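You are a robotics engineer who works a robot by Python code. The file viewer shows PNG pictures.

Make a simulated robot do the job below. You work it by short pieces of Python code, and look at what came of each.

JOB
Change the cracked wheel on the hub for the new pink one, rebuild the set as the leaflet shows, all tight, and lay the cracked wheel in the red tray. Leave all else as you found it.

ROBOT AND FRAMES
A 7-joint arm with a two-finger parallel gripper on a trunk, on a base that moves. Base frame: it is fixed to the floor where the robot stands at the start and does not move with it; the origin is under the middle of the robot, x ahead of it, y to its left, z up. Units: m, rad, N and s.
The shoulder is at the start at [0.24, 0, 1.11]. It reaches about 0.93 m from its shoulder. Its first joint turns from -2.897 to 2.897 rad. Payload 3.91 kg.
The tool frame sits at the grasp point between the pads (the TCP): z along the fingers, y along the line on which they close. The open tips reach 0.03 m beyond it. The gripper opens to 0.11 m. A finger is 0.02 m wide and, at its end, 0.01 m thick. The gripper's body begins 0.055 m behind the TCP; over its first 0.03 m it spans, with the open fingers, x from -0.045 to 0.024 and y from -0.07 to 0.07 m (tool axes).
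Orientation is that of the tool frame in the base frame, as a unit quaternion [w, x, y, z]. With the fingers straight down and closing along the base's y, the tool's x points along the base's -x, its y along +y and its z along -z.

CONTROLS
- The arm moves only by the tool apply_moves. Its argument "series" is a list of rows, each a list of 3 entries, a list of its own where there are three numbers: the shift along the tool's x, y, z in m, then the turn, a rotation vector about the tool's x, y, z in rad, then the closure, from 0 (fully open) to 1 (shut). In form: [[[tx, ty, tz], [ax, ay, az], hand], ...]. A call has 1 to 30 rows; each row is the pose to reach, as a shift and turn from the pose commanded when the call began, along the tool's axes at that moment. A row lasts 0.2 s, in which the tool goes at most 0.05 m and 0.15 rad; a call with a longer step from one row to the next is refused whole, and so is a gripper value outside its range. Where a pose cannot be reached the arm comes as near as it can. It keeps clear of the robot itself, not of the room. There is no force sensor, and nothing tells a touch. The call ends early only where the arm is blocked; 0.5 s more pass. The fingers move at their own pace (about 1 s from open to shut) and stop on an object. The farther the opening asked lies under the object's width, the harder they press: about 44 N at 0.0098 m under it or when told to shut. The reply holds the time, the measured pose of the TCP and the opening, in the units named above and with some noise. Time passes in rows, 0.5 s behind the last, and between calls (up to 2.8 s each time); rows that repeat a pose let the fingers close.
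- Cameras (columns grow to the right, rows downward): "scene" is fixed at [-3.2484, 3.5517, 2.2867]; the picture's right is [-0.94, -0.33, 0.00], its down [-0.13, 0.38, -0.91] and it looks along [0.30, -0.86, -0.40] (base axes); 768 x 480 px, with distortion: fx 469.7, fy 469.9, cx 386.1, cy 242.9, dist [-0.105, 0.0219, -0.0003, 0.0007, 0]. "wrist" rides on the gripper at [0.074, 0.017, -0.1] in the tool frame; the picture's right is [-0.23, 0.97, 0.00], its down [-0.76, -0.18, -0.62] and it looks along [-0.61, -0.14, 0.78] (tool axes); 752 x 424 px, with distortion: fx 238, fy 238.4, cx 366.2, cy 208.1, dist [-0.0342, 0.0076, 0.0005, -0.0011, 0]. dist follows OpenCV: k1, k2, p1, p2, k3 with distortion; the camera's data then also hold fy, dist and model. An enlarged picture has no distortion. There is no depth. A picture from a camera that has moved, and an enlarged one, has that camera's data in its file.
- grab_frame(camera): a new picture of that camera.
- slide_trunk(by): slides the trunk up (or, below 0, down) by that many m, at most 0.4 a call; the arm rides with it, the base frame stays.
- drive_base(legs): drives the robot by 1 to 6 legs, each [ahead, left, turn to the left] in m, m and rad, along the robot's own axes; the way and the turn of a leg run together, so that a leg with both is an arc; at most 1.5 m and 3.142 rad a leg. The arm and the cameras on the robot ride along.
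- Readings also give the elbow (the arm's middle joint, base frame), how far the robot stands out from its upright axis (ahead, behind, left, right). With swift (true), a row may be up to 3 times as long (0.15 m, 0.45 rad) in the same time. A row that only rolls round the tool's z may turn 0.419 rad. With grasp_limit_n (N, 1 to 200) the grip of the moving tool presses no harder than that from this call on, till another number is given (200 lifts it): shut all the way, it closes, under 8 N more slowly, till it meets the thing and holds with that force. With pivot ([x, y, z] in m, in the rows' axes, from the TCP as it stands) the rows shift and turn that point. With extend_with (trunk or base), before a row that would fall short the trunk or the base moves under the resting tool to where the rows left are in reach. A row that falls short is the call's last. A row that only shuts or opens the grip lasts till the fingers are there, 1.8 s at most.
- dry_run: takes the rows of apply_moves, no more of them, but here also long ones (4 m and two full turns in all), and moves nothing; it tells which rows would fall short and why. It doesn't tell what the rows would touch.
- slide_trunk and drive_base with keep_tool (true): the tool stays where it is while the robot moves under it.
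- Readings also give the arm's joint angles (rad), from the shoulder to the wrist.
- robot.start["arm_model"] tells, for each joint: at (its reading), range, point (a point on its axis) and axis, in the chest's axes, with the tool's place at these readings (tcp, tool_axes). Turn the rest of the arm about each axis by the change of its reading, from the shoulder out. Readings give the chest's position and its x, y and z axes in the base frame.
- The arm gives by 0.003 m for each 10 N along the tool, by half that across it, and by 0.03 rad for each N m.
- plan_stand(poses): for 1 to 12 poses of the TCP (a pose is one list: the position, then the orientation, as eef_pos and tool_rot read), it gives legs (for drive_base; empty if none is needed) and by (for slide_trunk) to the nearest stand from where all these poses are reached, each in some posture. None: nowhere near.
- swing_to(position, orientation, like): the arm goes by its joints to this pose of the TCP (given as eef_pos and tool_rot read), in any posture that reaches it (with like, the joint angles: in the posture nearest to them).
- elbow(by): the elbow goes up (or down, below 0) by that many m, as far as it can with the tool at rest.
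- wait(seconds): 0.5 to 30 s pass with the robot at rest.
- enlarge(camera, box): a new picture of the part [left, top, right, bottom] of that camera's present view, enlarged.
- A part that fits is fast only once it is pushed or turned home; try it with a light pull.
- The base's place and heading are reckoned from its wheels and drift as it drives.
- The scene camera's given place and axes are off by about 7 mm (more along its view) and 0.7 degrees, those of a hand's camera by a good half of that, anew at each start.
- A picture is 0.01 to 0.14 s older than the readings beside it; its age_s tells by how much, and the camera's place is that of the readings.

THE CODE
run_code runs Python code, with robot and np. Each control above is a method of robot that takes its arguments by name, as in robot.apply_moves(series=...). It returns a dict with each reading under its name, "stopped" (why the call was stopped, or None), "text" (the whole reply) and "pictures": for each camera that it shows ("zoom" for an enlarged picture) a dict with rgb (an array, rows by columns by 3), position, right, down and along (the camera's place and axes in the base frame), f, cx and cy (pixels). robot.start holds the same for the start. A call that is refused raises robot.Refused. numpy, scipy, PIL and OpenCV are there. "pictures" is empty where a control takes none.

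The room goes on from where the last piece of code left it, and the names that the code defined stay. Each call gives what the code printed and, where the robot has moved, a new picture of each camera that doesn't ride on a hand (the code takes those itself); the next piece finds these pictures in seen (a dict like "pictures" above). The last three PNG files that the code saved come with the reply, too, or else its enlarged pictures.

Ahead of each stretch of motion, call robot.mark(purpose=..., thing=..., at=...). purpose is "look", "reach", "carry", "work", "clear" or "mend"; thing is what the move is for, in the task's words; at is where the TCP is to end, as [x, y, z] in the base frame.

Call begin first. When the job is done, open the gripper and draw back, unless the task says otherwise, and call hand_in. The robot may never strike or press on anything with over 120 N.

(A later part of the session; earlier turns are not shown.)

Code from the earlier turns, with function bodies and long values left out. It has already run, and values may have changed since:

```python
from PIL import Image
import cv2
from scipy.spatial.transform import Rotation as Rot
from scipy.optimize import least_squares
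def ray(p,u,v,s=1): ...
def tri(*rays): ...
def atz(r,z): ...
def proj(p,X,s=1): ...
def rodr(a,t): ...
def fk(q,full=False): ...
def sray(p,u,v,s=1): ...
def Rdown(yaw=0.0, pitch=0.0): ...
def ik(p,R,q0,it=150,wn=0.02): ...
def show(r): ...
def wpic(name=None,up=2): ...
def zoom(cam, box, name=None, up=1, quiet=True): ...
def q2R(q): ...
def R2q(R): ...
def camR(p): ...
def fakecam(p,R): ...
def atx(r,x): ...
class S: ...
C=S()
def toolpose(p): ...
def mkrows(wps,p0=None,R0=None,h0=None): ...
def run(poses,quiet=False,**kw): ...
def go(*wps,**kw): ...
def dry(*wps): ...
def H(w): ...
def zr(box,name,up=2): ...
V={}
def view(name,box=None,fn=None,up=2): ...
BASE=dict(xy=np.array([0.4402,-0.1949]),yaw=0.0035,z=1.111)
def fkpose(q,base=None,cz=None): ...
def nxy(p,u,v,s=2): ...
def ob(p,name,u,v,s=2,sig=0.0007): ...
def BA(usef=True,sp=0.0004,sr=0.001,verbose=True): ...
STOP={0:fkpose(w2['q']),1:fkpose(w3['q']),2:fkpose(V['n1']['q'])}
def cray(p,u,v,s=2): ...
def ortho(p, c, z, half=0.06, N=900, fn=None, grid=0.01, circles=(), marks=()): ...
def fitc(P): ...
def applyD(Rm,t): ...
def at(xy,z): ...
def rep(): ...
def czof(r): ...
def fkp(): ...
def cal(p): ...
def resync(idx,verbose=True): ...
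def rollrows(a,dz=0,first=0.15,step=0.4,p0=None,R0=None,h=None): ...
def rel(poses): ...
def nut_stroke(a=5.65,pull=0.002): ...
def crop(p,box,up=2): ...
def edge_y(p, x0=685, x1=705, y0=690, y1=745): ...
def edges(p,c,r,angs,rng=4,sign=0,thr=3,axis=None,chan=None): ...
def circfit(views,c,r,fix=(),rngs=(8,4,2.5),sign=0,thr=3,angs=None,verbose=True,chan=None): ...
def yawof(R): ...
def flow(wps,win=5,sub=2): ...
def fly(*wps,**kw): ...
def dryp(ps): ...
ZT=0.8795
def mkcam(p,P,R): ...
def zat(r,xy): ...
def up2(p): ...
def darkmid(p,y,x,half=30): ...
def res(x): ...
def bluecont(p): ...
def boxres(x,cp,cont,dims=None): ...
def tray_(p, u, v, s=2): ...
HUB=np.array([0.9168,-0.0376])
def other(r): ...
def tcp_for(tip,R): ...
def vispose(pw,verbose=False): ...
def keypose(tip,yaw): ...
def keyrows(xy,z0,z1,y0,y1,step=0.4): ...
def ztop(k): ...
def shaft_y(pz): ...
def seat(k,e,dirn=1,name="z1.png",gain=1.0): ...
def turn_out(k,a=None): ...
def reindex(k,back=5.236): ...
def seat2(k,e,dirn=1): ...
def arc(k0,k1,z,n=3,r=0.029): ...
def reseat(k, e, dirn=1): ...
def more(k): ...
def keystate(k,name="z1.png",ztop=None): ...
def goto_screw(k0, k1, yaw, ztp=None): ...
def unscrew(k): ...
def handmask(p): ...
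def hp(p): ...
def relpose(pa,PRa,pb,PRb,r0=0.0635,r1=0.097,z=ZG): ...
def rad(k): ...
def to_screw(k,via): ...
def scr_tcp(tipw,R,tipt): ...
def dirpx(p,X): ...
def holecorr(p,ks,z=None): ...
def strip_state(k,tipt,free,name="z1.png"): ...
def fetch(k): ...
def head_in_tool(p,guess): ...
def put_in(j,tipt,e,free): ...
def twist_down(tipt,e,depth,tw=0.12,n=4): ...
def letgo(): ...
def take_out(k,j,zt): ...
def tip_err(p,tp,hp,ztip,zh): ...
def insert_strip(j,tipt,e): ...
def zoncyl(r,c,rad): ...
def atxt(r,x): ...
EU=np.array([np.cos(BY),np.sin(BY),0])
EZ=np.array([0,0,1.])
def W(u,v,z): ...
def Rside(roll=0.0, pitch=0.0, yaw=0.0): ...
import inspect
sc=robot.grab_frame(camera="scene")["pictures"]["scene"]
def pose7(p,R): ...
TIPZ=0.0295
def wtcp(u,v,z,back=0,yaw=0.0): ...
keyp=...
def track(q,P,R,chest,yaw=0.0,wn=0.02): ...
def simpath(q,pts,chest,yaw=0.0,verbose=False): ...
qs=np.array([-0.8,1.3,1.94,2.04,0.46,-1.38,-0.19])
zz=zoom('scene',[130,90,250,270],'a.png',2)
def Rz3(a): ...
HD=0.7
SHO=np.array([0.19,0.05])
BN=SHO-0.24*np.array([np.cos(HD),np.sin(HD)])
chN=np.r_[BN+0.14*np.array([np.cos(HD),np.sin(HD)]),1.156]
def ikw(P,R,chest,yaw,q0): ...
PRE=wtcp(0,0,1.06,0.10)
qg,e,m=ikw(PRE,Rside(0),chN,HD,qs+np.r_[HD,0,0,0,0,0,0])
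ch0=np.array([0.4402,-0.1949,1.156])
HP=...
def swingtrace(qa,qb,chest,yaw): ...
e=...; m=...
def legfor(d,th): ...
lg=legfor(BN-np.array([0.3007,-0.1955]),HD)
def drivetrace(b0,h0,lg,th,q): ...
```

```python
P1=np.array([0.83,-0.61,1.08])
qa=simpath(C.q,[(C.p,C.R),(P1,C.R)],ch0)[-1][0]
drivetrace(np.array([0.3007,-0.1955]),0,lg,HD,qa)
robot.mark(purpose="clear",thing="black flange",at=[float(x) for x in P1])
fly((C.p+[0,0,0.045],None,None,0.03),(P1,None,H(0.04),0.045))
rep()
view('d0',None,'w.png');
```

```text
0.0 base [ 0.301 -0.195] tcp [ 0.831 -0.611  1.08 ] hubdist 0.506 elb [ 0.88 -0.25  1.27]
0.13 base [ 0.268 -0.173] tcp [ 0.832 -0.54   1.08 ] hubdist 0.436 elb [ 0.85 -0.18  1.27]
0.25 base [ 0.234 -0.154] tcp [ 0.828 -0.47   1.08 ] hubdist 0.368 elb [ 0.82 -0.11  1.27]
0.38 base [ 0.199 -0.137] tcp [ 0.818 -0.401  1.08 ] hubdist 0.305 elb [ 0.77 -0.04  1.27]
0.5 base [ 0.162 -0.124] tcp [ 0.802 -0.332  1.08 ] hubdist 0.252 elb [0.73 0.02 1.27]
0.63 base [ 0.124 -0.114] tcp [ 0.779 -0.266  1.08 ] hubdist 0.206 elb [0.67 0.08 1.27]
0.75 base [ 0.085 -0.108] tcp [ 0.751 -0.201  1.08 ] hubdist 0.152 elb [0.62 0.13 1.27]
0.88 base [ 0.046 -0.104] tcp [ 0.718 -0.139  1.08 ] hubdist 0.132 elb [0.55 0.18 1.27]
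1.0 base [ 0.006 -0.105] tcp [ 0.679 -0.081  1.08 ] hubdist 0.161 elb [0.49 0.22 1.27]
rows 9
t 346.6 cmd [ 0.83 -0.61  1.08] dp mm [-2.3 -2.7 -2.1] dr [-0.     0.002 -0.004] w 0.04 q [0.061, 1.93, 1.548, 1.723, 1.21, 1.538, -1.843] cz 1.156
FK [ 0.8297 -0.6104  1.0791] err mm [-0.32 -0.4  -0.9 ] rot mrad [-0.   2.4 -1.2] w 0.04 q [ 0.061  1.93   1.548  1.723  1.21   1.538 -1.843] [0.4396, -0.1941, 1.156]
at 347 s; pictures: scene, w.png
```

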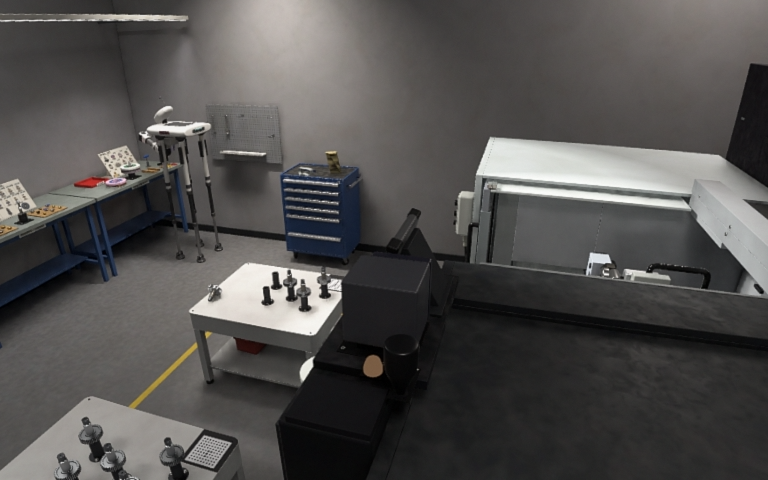

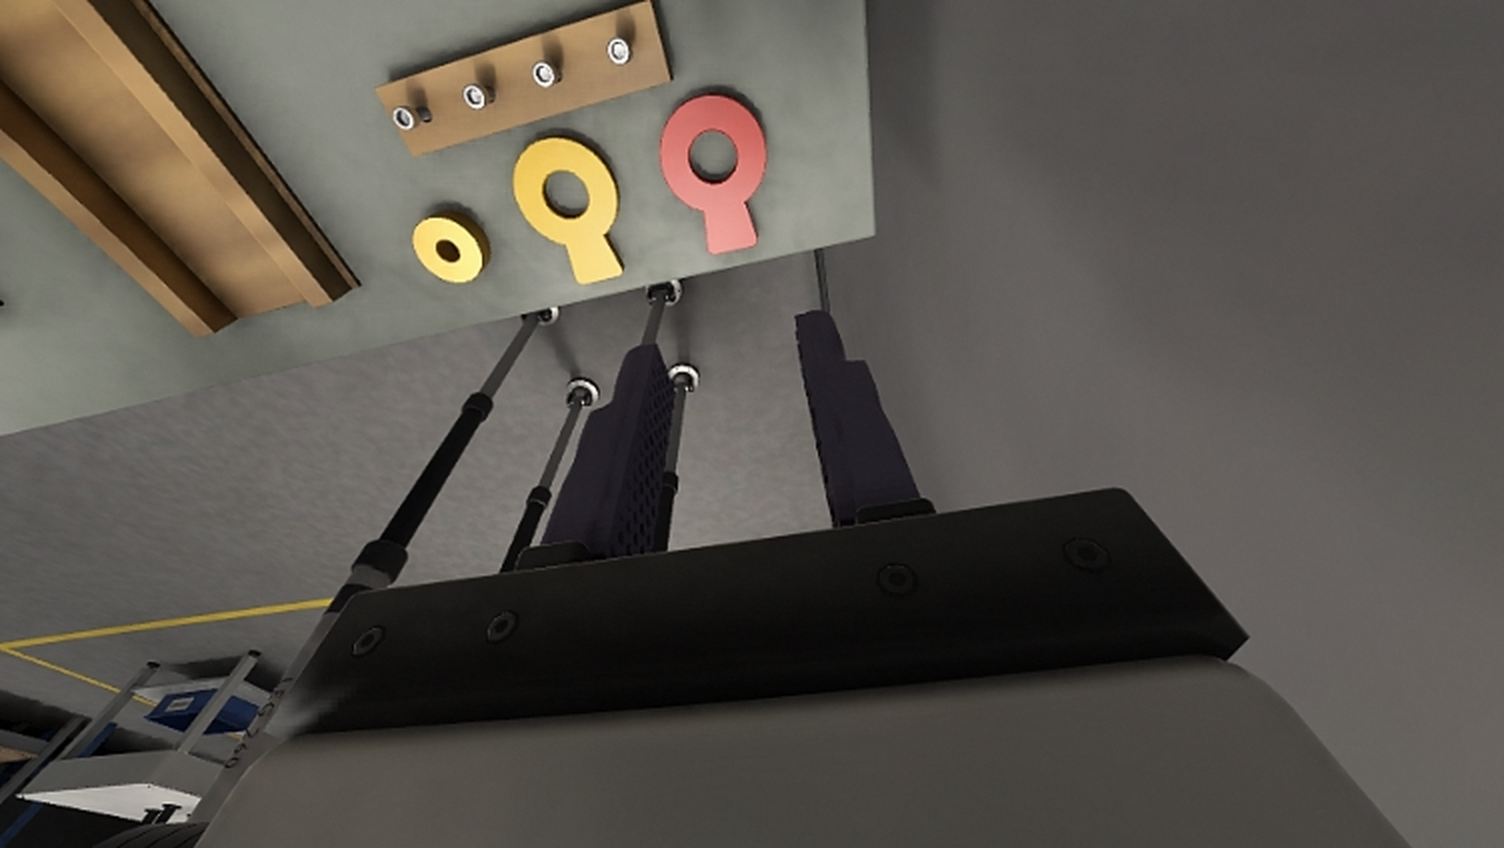

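```python
BASE_A=dict(BASE);print(BASE_A)
for k,p in V.items():
    if 'base' not in p: p['base']=dict(BASE_A)
def view(name,box=None,fn=None,up=2):
    p=zoom("wrist",box,fn,up) if box is not None else wpic(fn,up)
    p['q']=C.q.copy();p['cmd']=(C.p.copy(),C.R.copy());p['r']=C.r;p['stop']=len(C.log);p['base']=BASE;V[name]=p;return p
robot.mark(purpose="reach",thing="white wheel",at=[0.679,-0.081,1.08])
r=robot.drive_base(legs=[[float(lg[0]),float(lg[1]),HD]])
other(r);print(r['text'])
view('d1',None,'w.png');
```

```text
{'xy': array([ 0.4402, -0.1949]), 'yaw': -0.002, 'z': 1.111}
stopped None; time 349.2; eef_pos [0.6805, -0.0869, 1.0776]; tool_rot [0.001, 0.93, 0.367, -0.001]; gripper_width 0.04; joint angles [0.061, 1.93, 1.548, 1.723, 1.21, 1.538, -1.841]; robot x, y, heading [0.0103, -0.1105, 0.693]; chest position [0.1161, -0.0158, 1.1555]; 
time: 349.2
eef_pos: [0.6805, -0.0869, 1.0776]
tool_rot: [0.001, 0.93, 0.367, -0.001]
gripper_width: 0.04
joint angles: [0.061, 1.93, 1.548, 1.723, 1.21, 1.538, -1.841]
elbow: [0.4868, 0.2161, 1.2828]
trunk travel left (down, up): [-0.67, 0.012]
robot x, y, heading: [0.0103, -0.1105, 0.693]
stands out: [0.642, 0.34, 0.34, 0.472]
chest position: [0.1161, -0.0158, 1.1555]
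chest axes: [[0.7704, 0.6375, 0.0001], [-0.6375, 0.7704, -0.0004], [-0.0003, 0.0002, 1.0]]
at 349 s; pictures: scene, w.png
```

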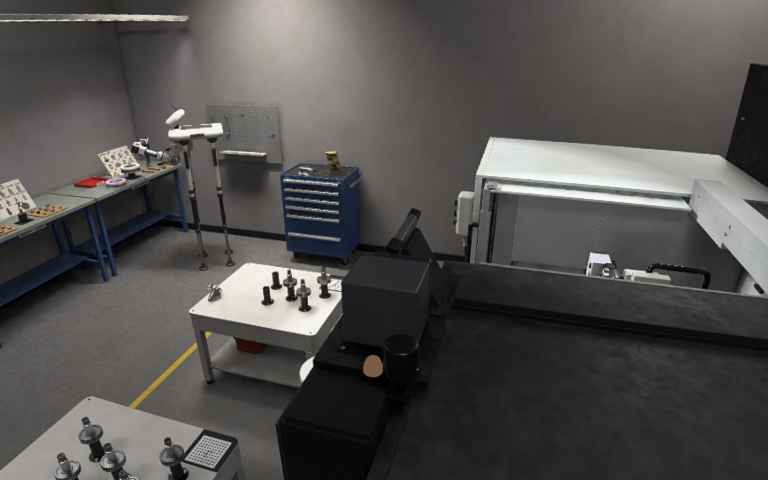

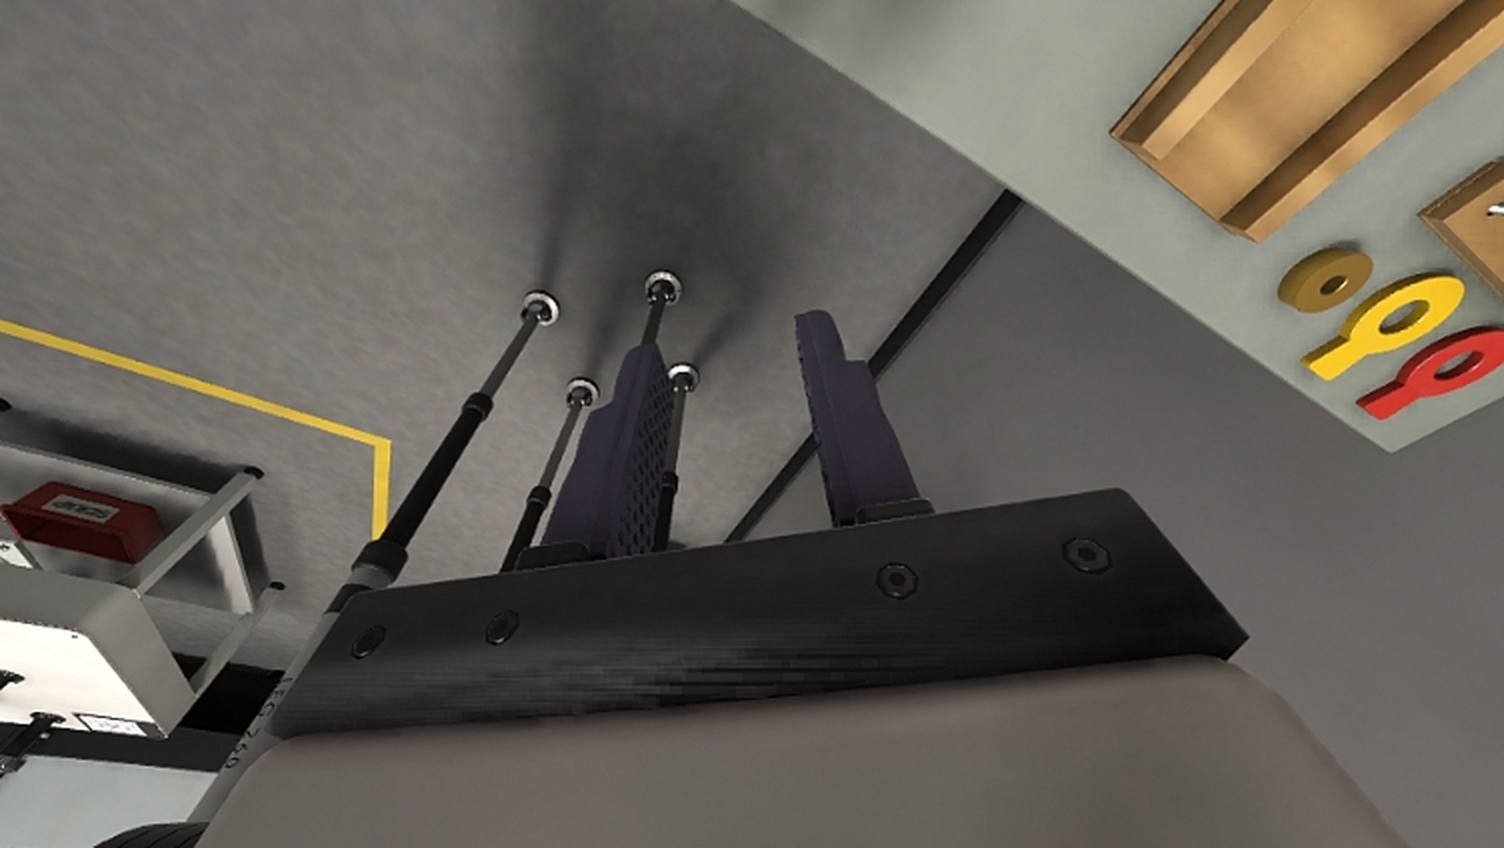

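```python
BASE=dict(xy=np.array([0.1167,-0.0166]),yaw=0.688,z=1.111);V['d1']['base']=BASE
def setbase(xy,yaw):
    BASE['xy']=np.array(xy,float);BASE['yaw']=float(yaw)
    for k,p in V.items():
        if p.get('base') is BASE: STOP.pop(p['stop'],None)
def rigid2(A,B):
    ca,cb=A.mean(0),B.mean(0);a=A-ca;b=B-cb;th=np.arctan2((a[:,0]*b[:,1]-a[:,1]*b[:,0]).sum(),(a*b).sum());R=Rz3(th)[:2,:2];return th,cb-R@ca
def shiftbase(A,B):
    th,t=rigid2(np.array(A)[:,:2],np.array(B)[:,:2]);R=Rz3(th)[:2,:2]
    print("res mm",((np.array(A)[:,:2]@R.T+t-np.array(B)[:,:2])*1000).round(1).tolist(),"dyaw",round(th,4))
    setbase(R@BASE['xy']+t,BASE['yaw']+th);print(BASE)
A=[];B=[]
for a,b,z in [((1391,451),(875,234),ZT),((1334,285),(447,251),ZT+0.014),((1400,315),(565,193),ZT+0.008),((1160,160),(198,337),0.9027),((1257,241),(314,306),0.9027)]:
    A.append(atz(cray(V['d1'],*a),z));B.append(atz(cray(V['d0'],*b),z));print(A[-1].round(4),B[-1].round(4))
shiftbase(A,B)
chN=np.r_[BASE['xy'],1.156]
PRE=wtcp(0,0,1.02,0.11)
qb,e,m=ikw(PRE,Rside(0),chN,BASE['yaw'],[-0.3,1.2,1.8,2.1,0.3,-1.3,0.0]);print(PRE,qb.round(2),e,m);swingtrace(C.q,qb,chN,BASE['yaw'])
```

```text
[ 0.7987 -0.6852  0.8795] [ 0.7986 -0.693   0.8795]
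[ 0.8375 -0.4401  0.8935] [ 0.8359 -0.4389  0.8935]
[ 0.8526 -0.5131  0.8875] [ 0.8533 -0.5185  0.8875]
[ 0.8185 -0.2662  0.9027] [ 0.815  -0.2499  0.9027]
[ 0.8235 -0.3562  0.9027] [ 0.8211 -0.3432  0.9027]
res mm [[0.5, 11.0], [0.1, 2.3], [-1.6, 9.1], [0.7, -12.9], [0.3, -9.6]] dyaw 0.0076
{'xy': array([ 0.112 , -0.0185]), 'yaw': 0.6955630085206199, 'z': 1.111}
[ 0.7127 -0.0499  1.02  ] [-0.34  0.63  1.64  2.28  0.59 -1.18  0.57] 3.314720738090676e-16 0.28093559008648983
0.0 [ 0.677 -0.087  1.079] z [-0. -0. -1.] minz 1.049 maxx 0.755 wrist [ 0.68 -0.09  1.28] elb [0.48 0.22 1.28]
0.17 [ 0.662 -0.166  1.028] z [-0.06 -0.52 -0.85] minz 0.989 maxx 0.757 wrist [ 0.67 -0.06  1.2 ] elb [0.48 0.25 1.21]
0.33 [ 0.657 -0.225  1.038] z [ 0.02 -0.89 -0.46] minz 0.998 maxx 0.747 wrist [ 0.65 -0.04  1.13] elb [0.47 0.27 1.13]
0.5 [ 0.675 -0.236  1.077] z [ 0.26 -0.96 -0.01] minz 1.007 maxx 0.736 wrist [ 0.62 -0.04  1.08] elb [0.45 0.28 1.05]
0.67 [ 0.708 -0.194  1.101] z [ 0.61 -0.74  0.29] minz 0.998 maxx 0.732 wrist [ 0.58 -0.04  1.04] elb [0.41 0.27 0.98]
0.83 [ 0.728 -0.12   1.082] z [ 0.9  -0.34  0.29] minz 0.979 maxx 0.763 wrist [ 0.54 -0.05  1.02] elb [0.37 0.25 0.92]
1.0 [ 0.713 -0.05   1.02 ] z [ 1.    0.06 -0.  ] minz 0.95 maxx 0.743 wrist [ 0.51 -0.06  1.02] elb [0.33 0.21 0.86]
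at 349 s; pictures: none, as the robot has not moved
```

```python
setbase([0.1167,-0.0166],0.688)
def to_odo(P,R):
    r=C.r;ax=np.array(r['chest axes']);yo=np.arctan2(ax[0][1],ax[0][0]);d=Rz3(yo-BASE['yaw'])
    co=np.array(r['chest position']);return co+d@(P-np.r_[BASE['xy'],co[2]]),d@R
def swing(P,R,like):
    Po,Ro=to_odo(P,R)
    r=robot.swing_to(position=[float(x) for x in Po],orientation=[float(x) for x in R2q(Ro)],like=[float(x) for x in like])
    C.p,C.R=np.array(P,float),R.copy();other(r);rep();return r
PRE=wtcp(0,0,1.005,0.10)
robot.mark(purpose="reach",thing="white wheel",at=[float(x) for x in PRE])
r=swing(PRE,Rside(0),[-0.35,1.1,1.8,2.25,0.35,-1.3,0.15]);print(r['text'])
view('w0',None,'w.png');
```

```text
stopped None; time 354.5; eef_pos [0.7223, -0.0467, 1.0051]; tool_rot [0.485, 0.484, 0.515, 0.516]; gripper_width 0.04; joint angles [0.073, 1.81, 2.182, 2.25, 0.14, -1.665, -0.625]; robot x, y, heading [0.0099, -0.1105, 0.693]; chest position [0.1155, -0.0152, 1.154]; 
FK [ 0.7236 -0.0496  1.0043] err mm [ 0.94 -0.29 -0.72] rot mrad [ 0.1 -1.7  0. ] w 0.04 q [ 0.073  1.81   2.182  2.25   0.14  -1.665 -0.625] [0.1155, -0.0152, 1.154]
time: 354.5
eef_pos: [0.7223, -0.0467, 1.0051]
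tool_rot: [0.485, 0.484, 0.515, 0.516]
gripper_width: 0.04
joint angles: [0.073, 1.81, 2.182, 2.25, 0.14, -1.665, -0.625]
elbow: [0.4959, 0.2307, 1.2193]
trunk travel left (down, up): [-0.67, 0.012]
robot x, y, heading: [0.0099, -0.1105, 0.693]
stands out: [0.665, 0.34, 0.34, 0.437]
chest position: [0.1155, -0.0152, 1.154]
chest axes: [[0.7703, 0.6377, 0.0], [-0.6377, 0.7703, 0.0], [0.0, 0.0, 1.0]]
at 355 s; pictures: scene, w.png
```

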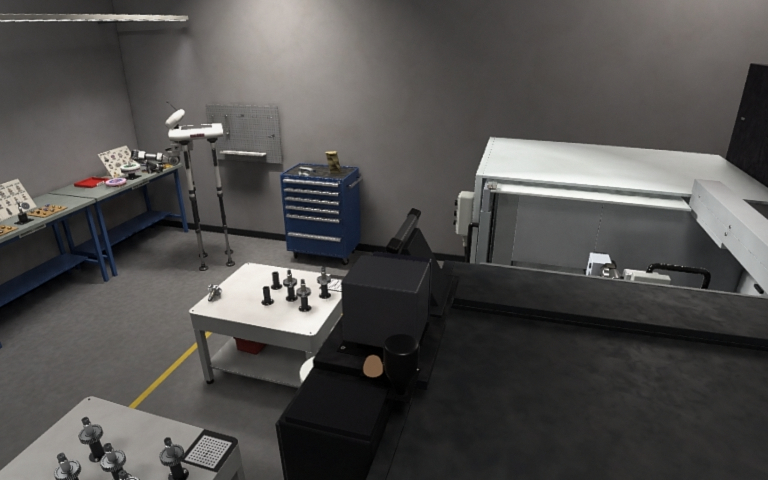

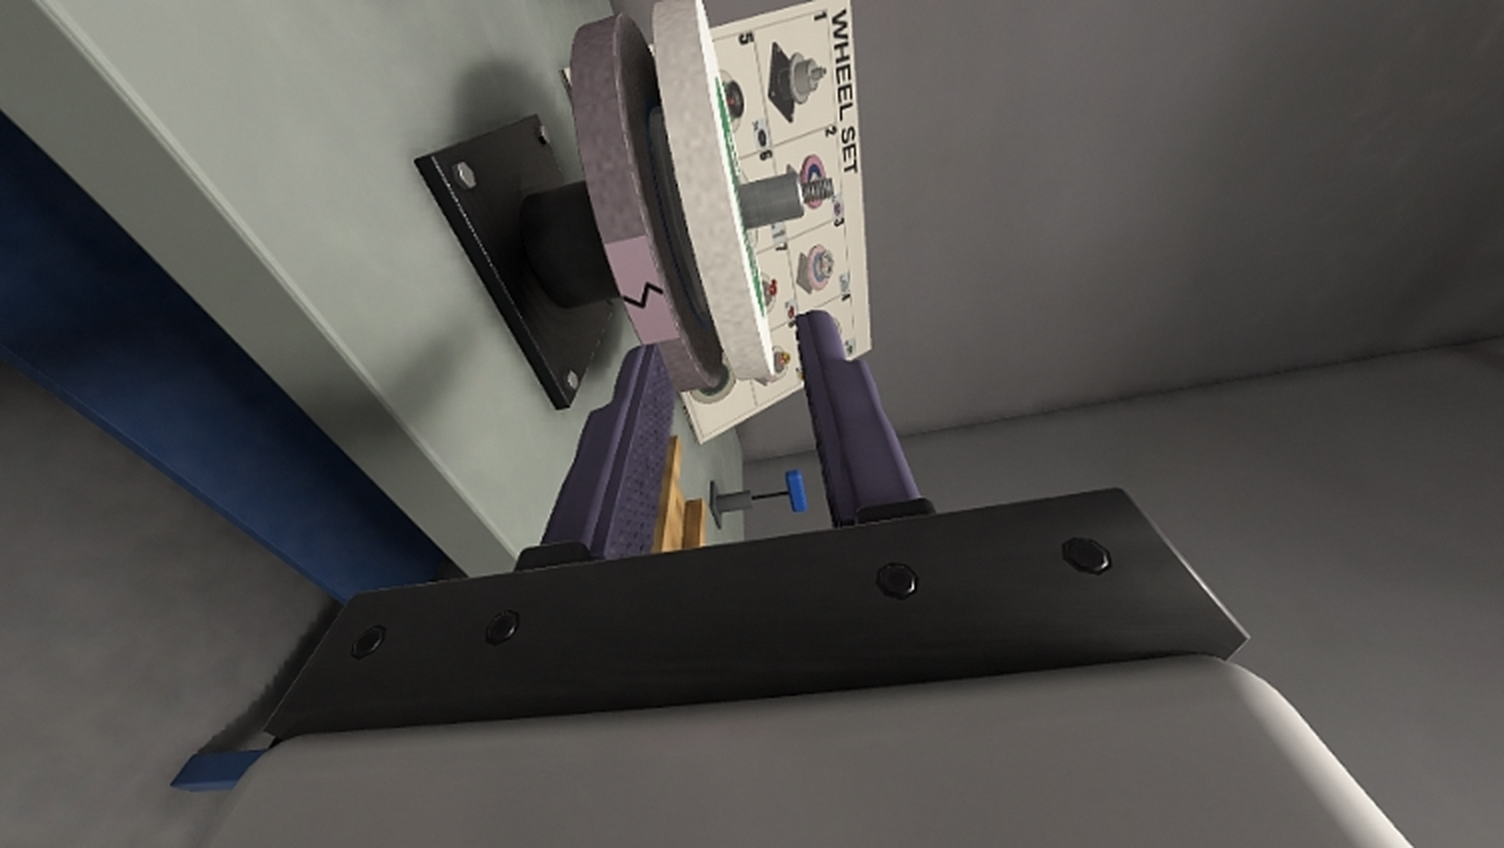

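```python
def upright(p,target,hw,hh,W_=1500,fn=None,curves=(),gain=1.0,gamma=1.0,cam=None):
    """level virtual view: plane through target, facing camera; hw,hh half sizes (m)"""
    c=cam or cal(p);d=np.array(target)-c['position'];f=np.r_[d[:2]/np.linalg.norm(d[:2]),0];rt=np.cross(f,EZ)
    k=W_/(2*hw);H_=int(2*hh*k);a,b=np.meshgrid((np.arange(W_)-W_/2)/k,(H_/2-np.arange(H_))/k)
    X=np.array(target)+a[...,None]*rt+b[...,None]*EZ
    uv=proj(c,X.reshape(-1,3)).astype(np.float32).reshape(H_,W_,2)
    im=cv2.remap(np.ascontiguousarray(p['rgb']),uv[...,0],uv[...,1],cv2.INTER_CUBIC)
    im=(np.clip((im/255.*gain),0,1)**gamma*255).astype(np.uint8)
    def px(Y):
        Y=np.atleast_2d(Y)-c['position'];Y=Y*((d@f)/(Y@f))[:,None]-d;return np.c_[W_/2+Y@rt*k,H_/2-Y[:,2]*k]
    for cv_ in curves:
        for x,y in px(cv_): cv2.circle(im,(int(x*16),int(y*16)),14,(0,255,0),-1,cv2.LINE_AA,4)
    if fn:Image.fromarray(im).save(fn)
    def rayf(x,y):
        Y=np.array(target)+(x-W_/2)/k*rt+(H_/2-y)/k*EZ-c['position'];return c['position'],Y/np.linalg.norm(Y)
    return rayf
def circ(c,r,n=90,R=None):
    a=np.linspace(0,2*np.pi,n,endpoint=False);X=np.c_[r*np.cos(a),r*np.sin(a),0*a]
    return np.array(c)+(X if R is None else X@R.T)
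view('w0z',[180,0,530,200])
rf=upright(V['w0z'],at(HUB,0.99),0.125,0.085,fn='a.png',gamma=0.6)
rf=upright(V['w0z'],at(HUB,0.99),0.125,0.085,fn='b.png',gamma=0.6,curves=[circ(at(HUB,z),0.1) for z in(1.01,0.99,0.974,0.954)]+[circ(at(HUB,0.974),0.06),circ(at(HUB,1.044),0.0125,24),circ(at(HUB,1.063),0.005,12)])
```

```text
at 355 s; pictures: a.png, b.png
```

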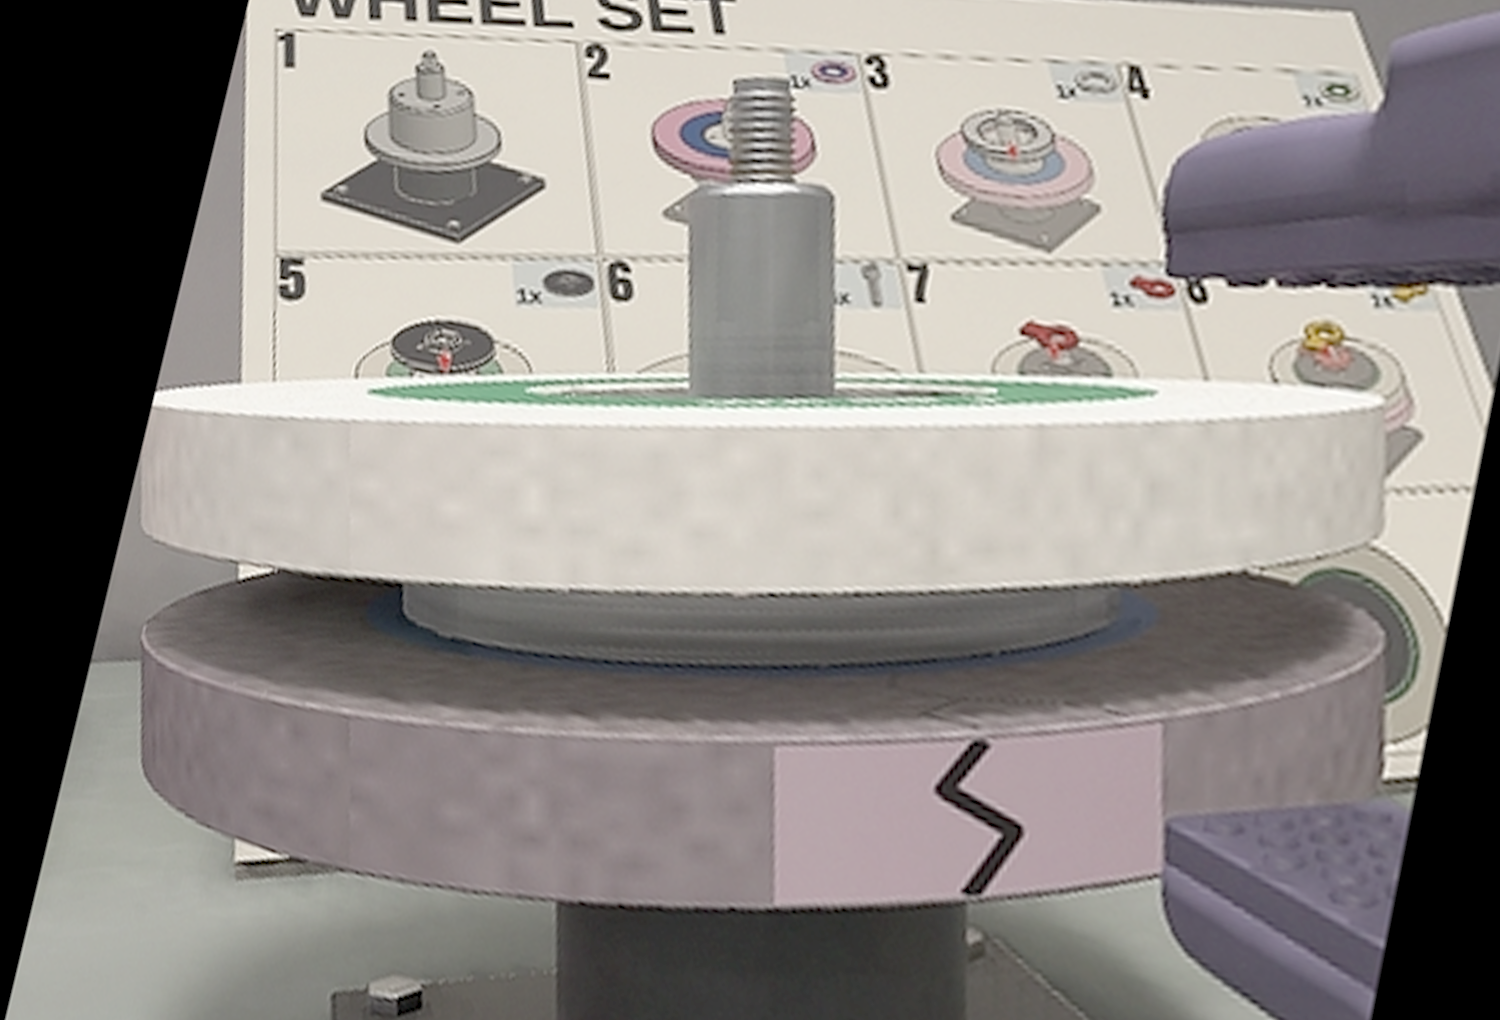

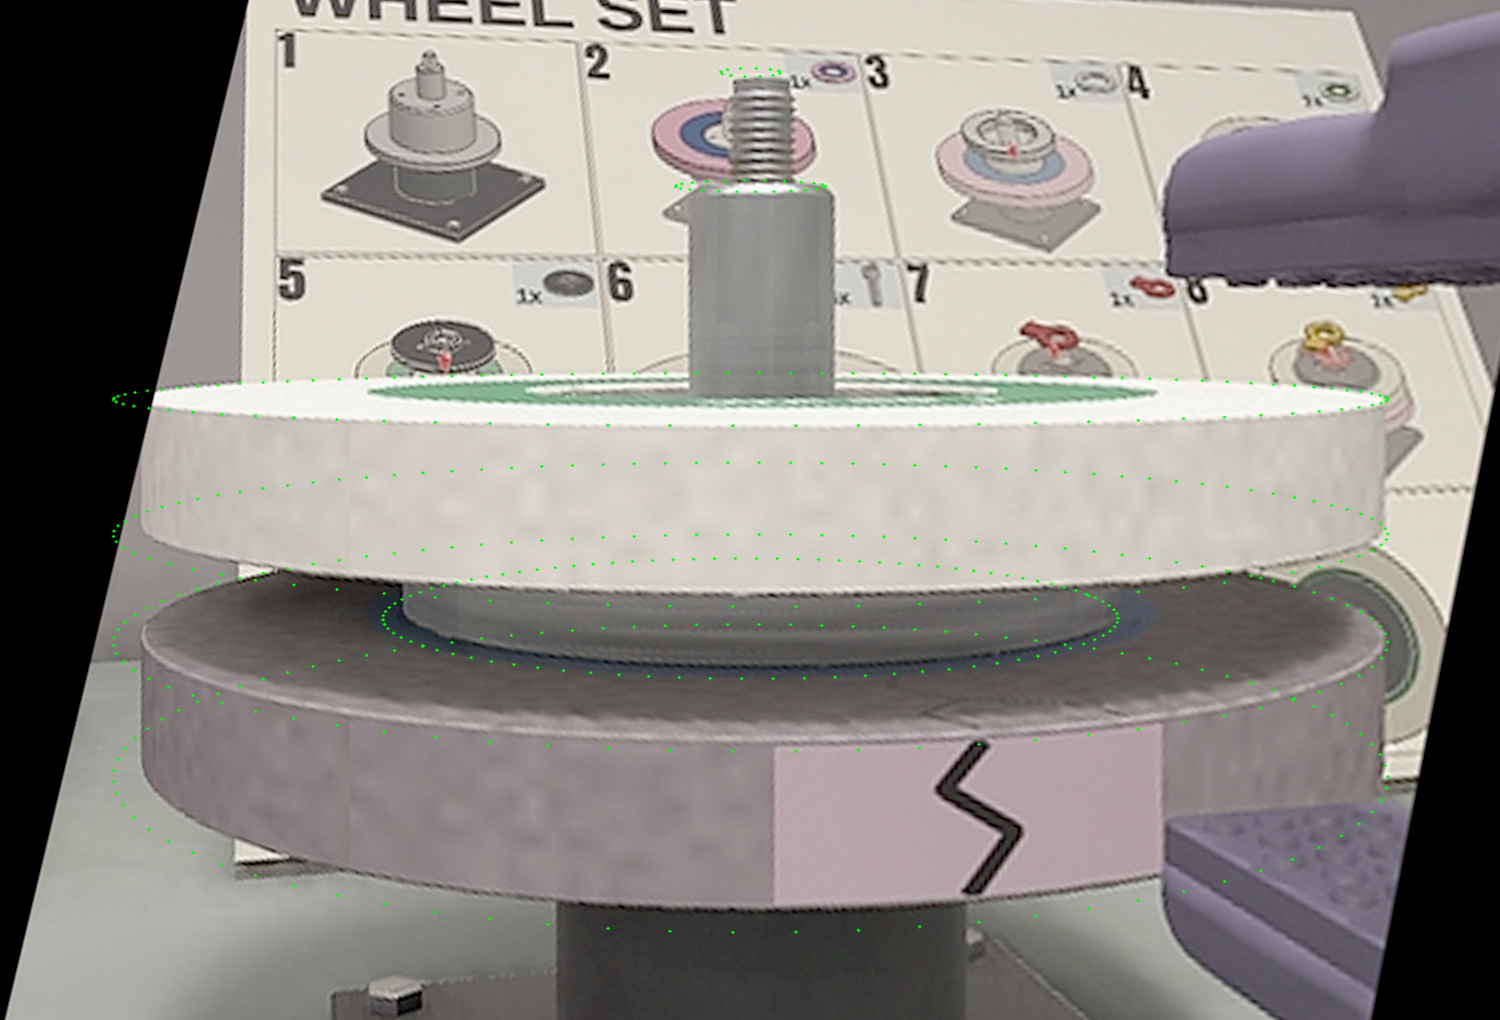

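```python
def cyl_from_sil(r1,r2,rad):
    o=r1[0][:2];a=r1[1][:2]/np.linalg.norm(r1[1][:2]);b=r2[1][:2]/np.linalg.norm(r2[1][:2]);m=(a+b)/np.linalg.norm(a+b);h=np.arccos(a@b)/2
    return o+m*rad/np.sin(h)
def z_on_cyl(ry,c,rad,far=False):
    o,d=ry;A=d[:2]@d[:2];B=2*d[:2]@(o[:2]-c[:2]);Cc=(o[:2]-c[:2])@(o[:2]-c[:2])-rad**2;t=(-B+(1 if far else -1)*np.sqrt(B*B-4*A*Cc))/2/A;return (o+d*t)[2]
c1=cyl_from_sil(rf(141,480),rf(1385,480),0.1);c2=cyl_from_sil(rf(141,720),rf(1385,720),0.1);c3=cyl_from_sil(rf(368,392),rf(1157,392),0.0657);c4=cyl_from_sil(rf(402,600),rf(1121,600),0.06);c5=cyl_from_sil(rf(689,300),rf(834,300),0.0125)
print(c1,c2,c3,c4,c5,HUB)
for y in (427,594,743,908): print(y,round(z_on_cyl(rf(763,y),c1,0.1),4))
print('spacer bottom',z_on_cyl(rf(763,666),c1,0.06),'post',z_on_cyl(rf(763,182),c1,0.011),'stud',z_on_cyl(rf(763,75),c1,0.0045))
view('w0g',[290,30,380,180],'a.png',1)
upright(V['w0g'],at(c1,0.98),0.07,0.03,fn='a.png',gamma=0.5);
print(V['w0g']['rgb'].shape)
```

```text
[ 0.9228 -0.0408] [ 0.9228 -0.0408] [ 0.9233 -0.0409] [ 0.9227 -0.0407] [ 0.9267 -0.0415] [ 0.9168 -0.0376]
427 1.0094
594 0.9904
743 0.9734
908 0.9545
spacer bottom 0.9743852894335464 post 1.0443135736929103 stud 1.0627694327135486
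(421, 752, 3)
at 355 s; pictures: a.png
```

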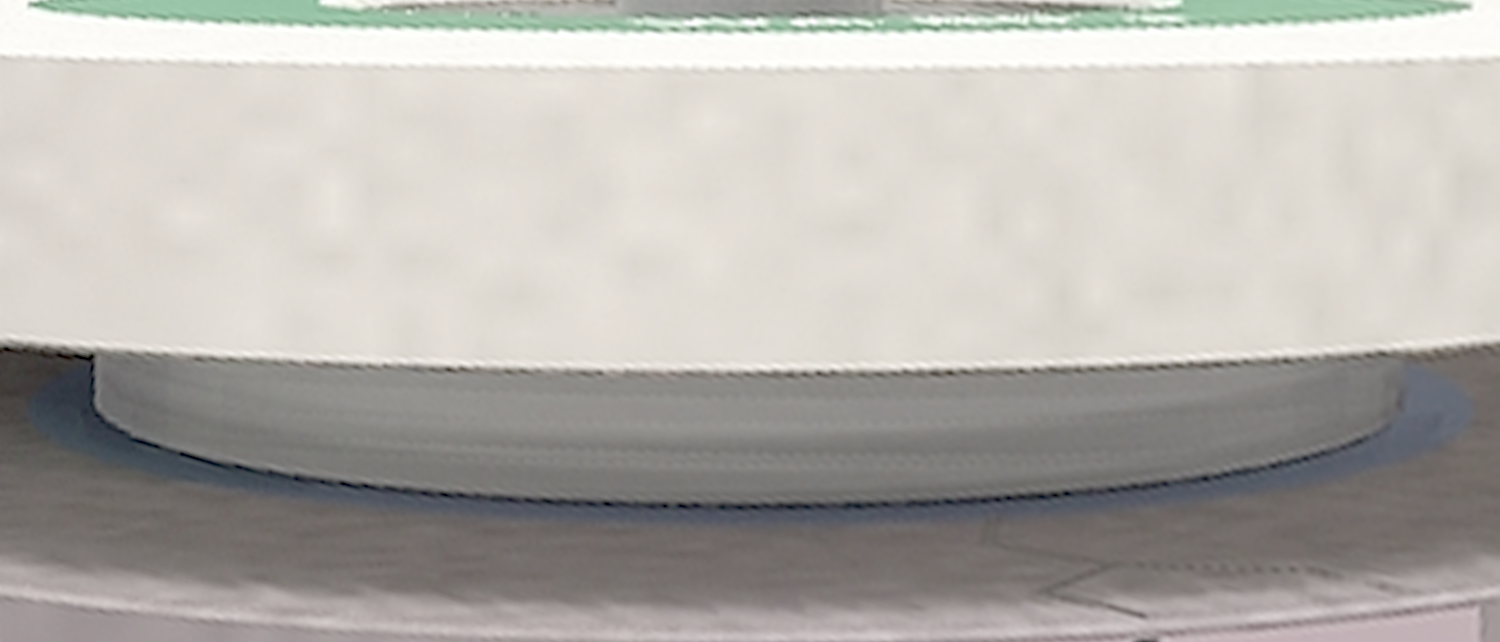

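```python
p=V['w0']
e1,e2=atz(cray(p,62,5),ZT),atz(cray(p,500,520),ZT);print(e1,e2,np.arctan2(*(e1-e2)[[1,0]])-np.pi/2,(e1-at(c1,ZT))@EU,(e2-at(c1,ZT))@EU)
view('w0k',[340,225,420,270],'a.png',2)
o,d=cray(p,735,500);print(o,d)
def applyT(th,t):
    R=Rz3(th);setbase(R[:2,:2]@BASE['xy']+t,BASE['yaw']+th);C.p=R@C.p+np.r_[t,0];C.R=R@C.R;print(BASE,C.p,yawof(C.R) if 0 else '')
def keyres(x):
    R=Rz3(x[0])[:2,:2];t=HUB[:2]-R@c1;oo=R@o[:2]+t;dd=R@d[:2];dd=dd/np.linalg.norm(dd);w=np.array([1.1018,-0.457])-oo;return [dd[0]*w[1]-dd[1]*w[0]]
print(least_squares(keyres,[0]).x)
def dryk(names,roll=0):
    ps=[(wtcp(*keyp[k]),Rside(roll),C.h) for k in names];print(names);print(robot.dry_run(series=rel(ps))['text'])
dryk(['hub','hubhi','rr','rrback','hubback','hublo','hubhi','edge','edgeback','lrback','lr','hubhi','hublo'])
```

```text
[0.7581 0.0667 0.8795] [ 0.7729 -0.1166  0.8795] 0.08020120670840925 -0.15787222247454283 -0.15415711544699087
[0.6251 0.0185 1.0216] [ 0.705  -0.6903 -0.1627]
[-0.0103]
['hub', 'hubhi', 'rr', 'rrback', 'hubback', 'hublo', 'hubhi', 'edge', 'edgeback', 'lrback', 'lr', 'hubhi', 'hublo']
every row is in reach
at 355 s; pictures: scene, a.png
```

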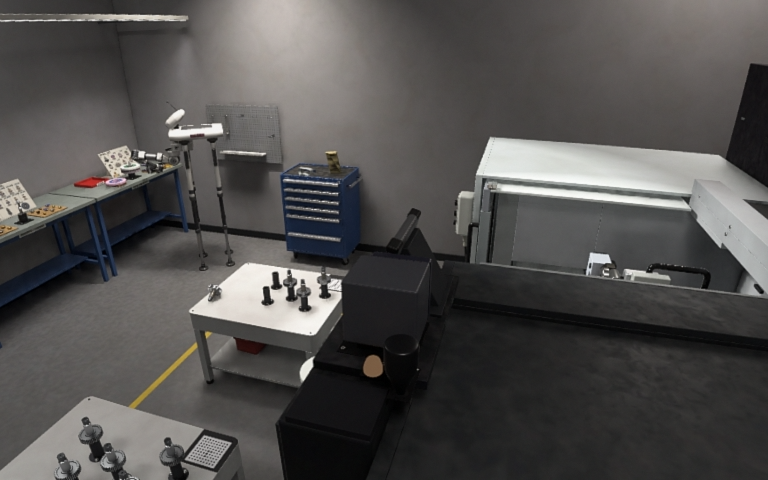

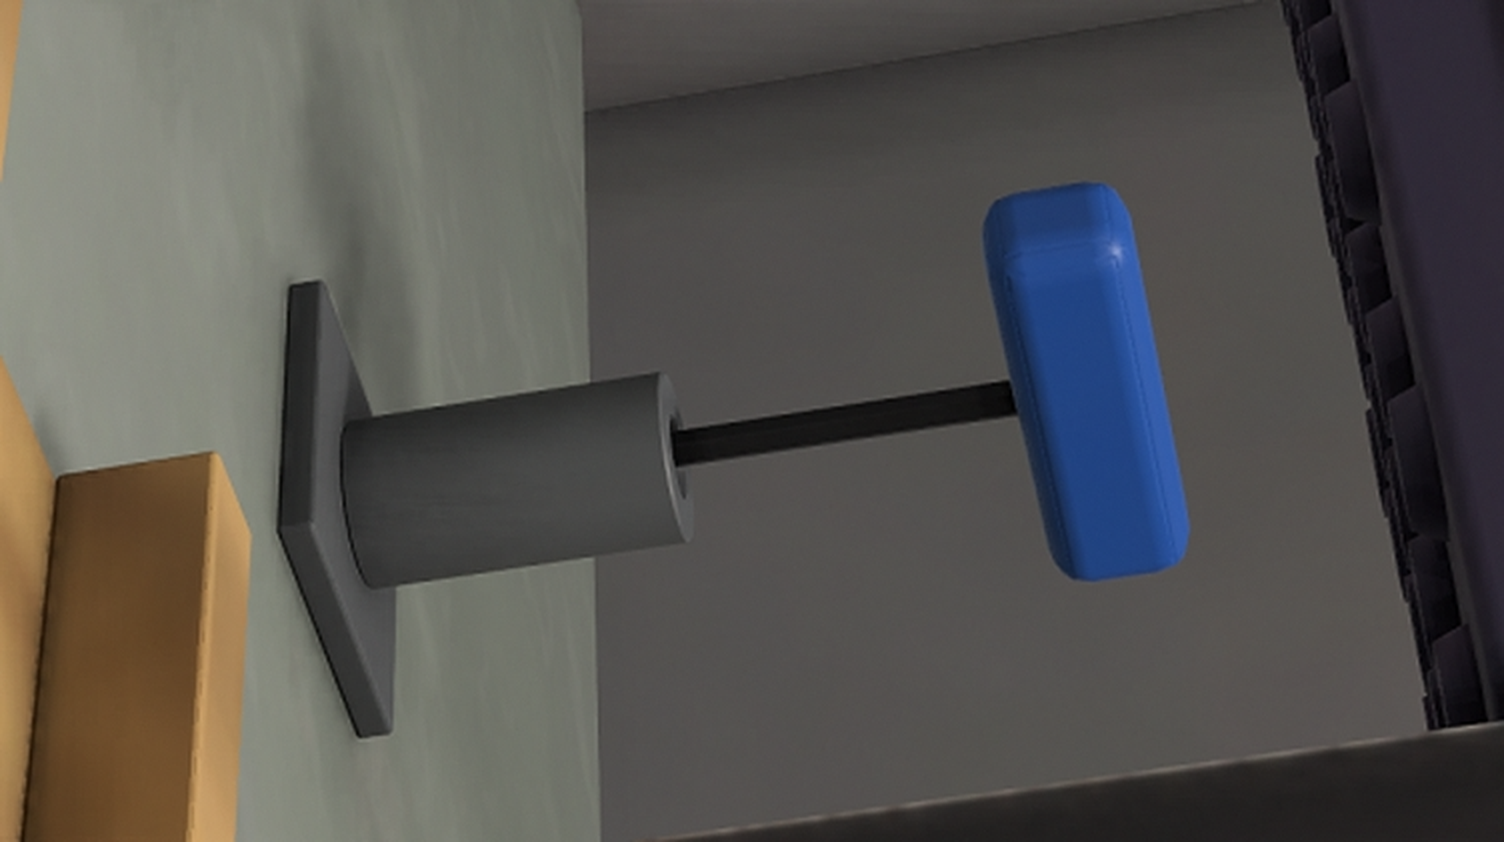

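```python
o,d=cray(V['w0k'],677,457)
th=least_squares(keyres,[0]).x[0];print(th)
applyT(th,HUB[:2]-Rz3(th)[:2,:2]@c1)
rep()
OFFS=np.array([0.0008,-0.0003,-0.0006])   # FK minus commanded
def sidep(c,z,depth,R=None):
    R=Rside(0) if R is None else R
    return at(c,z)-R[:,2]*(0.1-depth+TIPZ)
T=sidep(HUB,1.000,0.020)
robot.mark(purpose="reach",thing="white wheel",at=[float(x) for x in sidep(HUB,1.0,0.036)])
fly((sidep(HUB,1.0,-0.025)-OFFS,Rside(0),H(0.026),0.015),(T-OFFS,None,None,0.012))
rep();print((fkp()[0]-T)*1000)
view('w1',None,'w.png');view('w1z',[290,110,450,200],'a.png')
```

```text
-0.0031007359967909556
{'xy': array([ 0.1108, -0.0109]), 'yaw': 0.684899264003209, 'z': 1.111} [ 0.7167 -0.0455  1.005 ] 
FK [ 0.7176 -0.0458  1.0043] err mm [ 0.94 -0.29 -0.72] rot mrad [ 0.1 -1.7  0. ] w 0.04 q [ 0.073  1.81   2.182  2.25   0.14  -1.665 -0.625] [0.1155, -0.0152, 1.154]
rows 10
t 357.3 cmd [ 0.8067 -0.0439  1.0006] dp mm [ 6.9 -1.  -0.5] dr [ 0.    -0.006  0.008] w 0.026 q [0.122, 1.794, 2.169, 1.974, 0.117, -1.442, -0.642] cz 1.153
FK [ 0.8079 -0.045   1.0008] err mm [ 1.16 -1.14  0.19] rot mrad [-1.  -5.5 -0.2] w 0.026 q [ 0.122  1.794  2.169  1.974  0.117 -1.442 -0.642] [0.1161, -0.016, 1.153]
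[ 0.3616 -0.8367  0.7917]
at 357 s; pictures: scene, w.png, a.png
```

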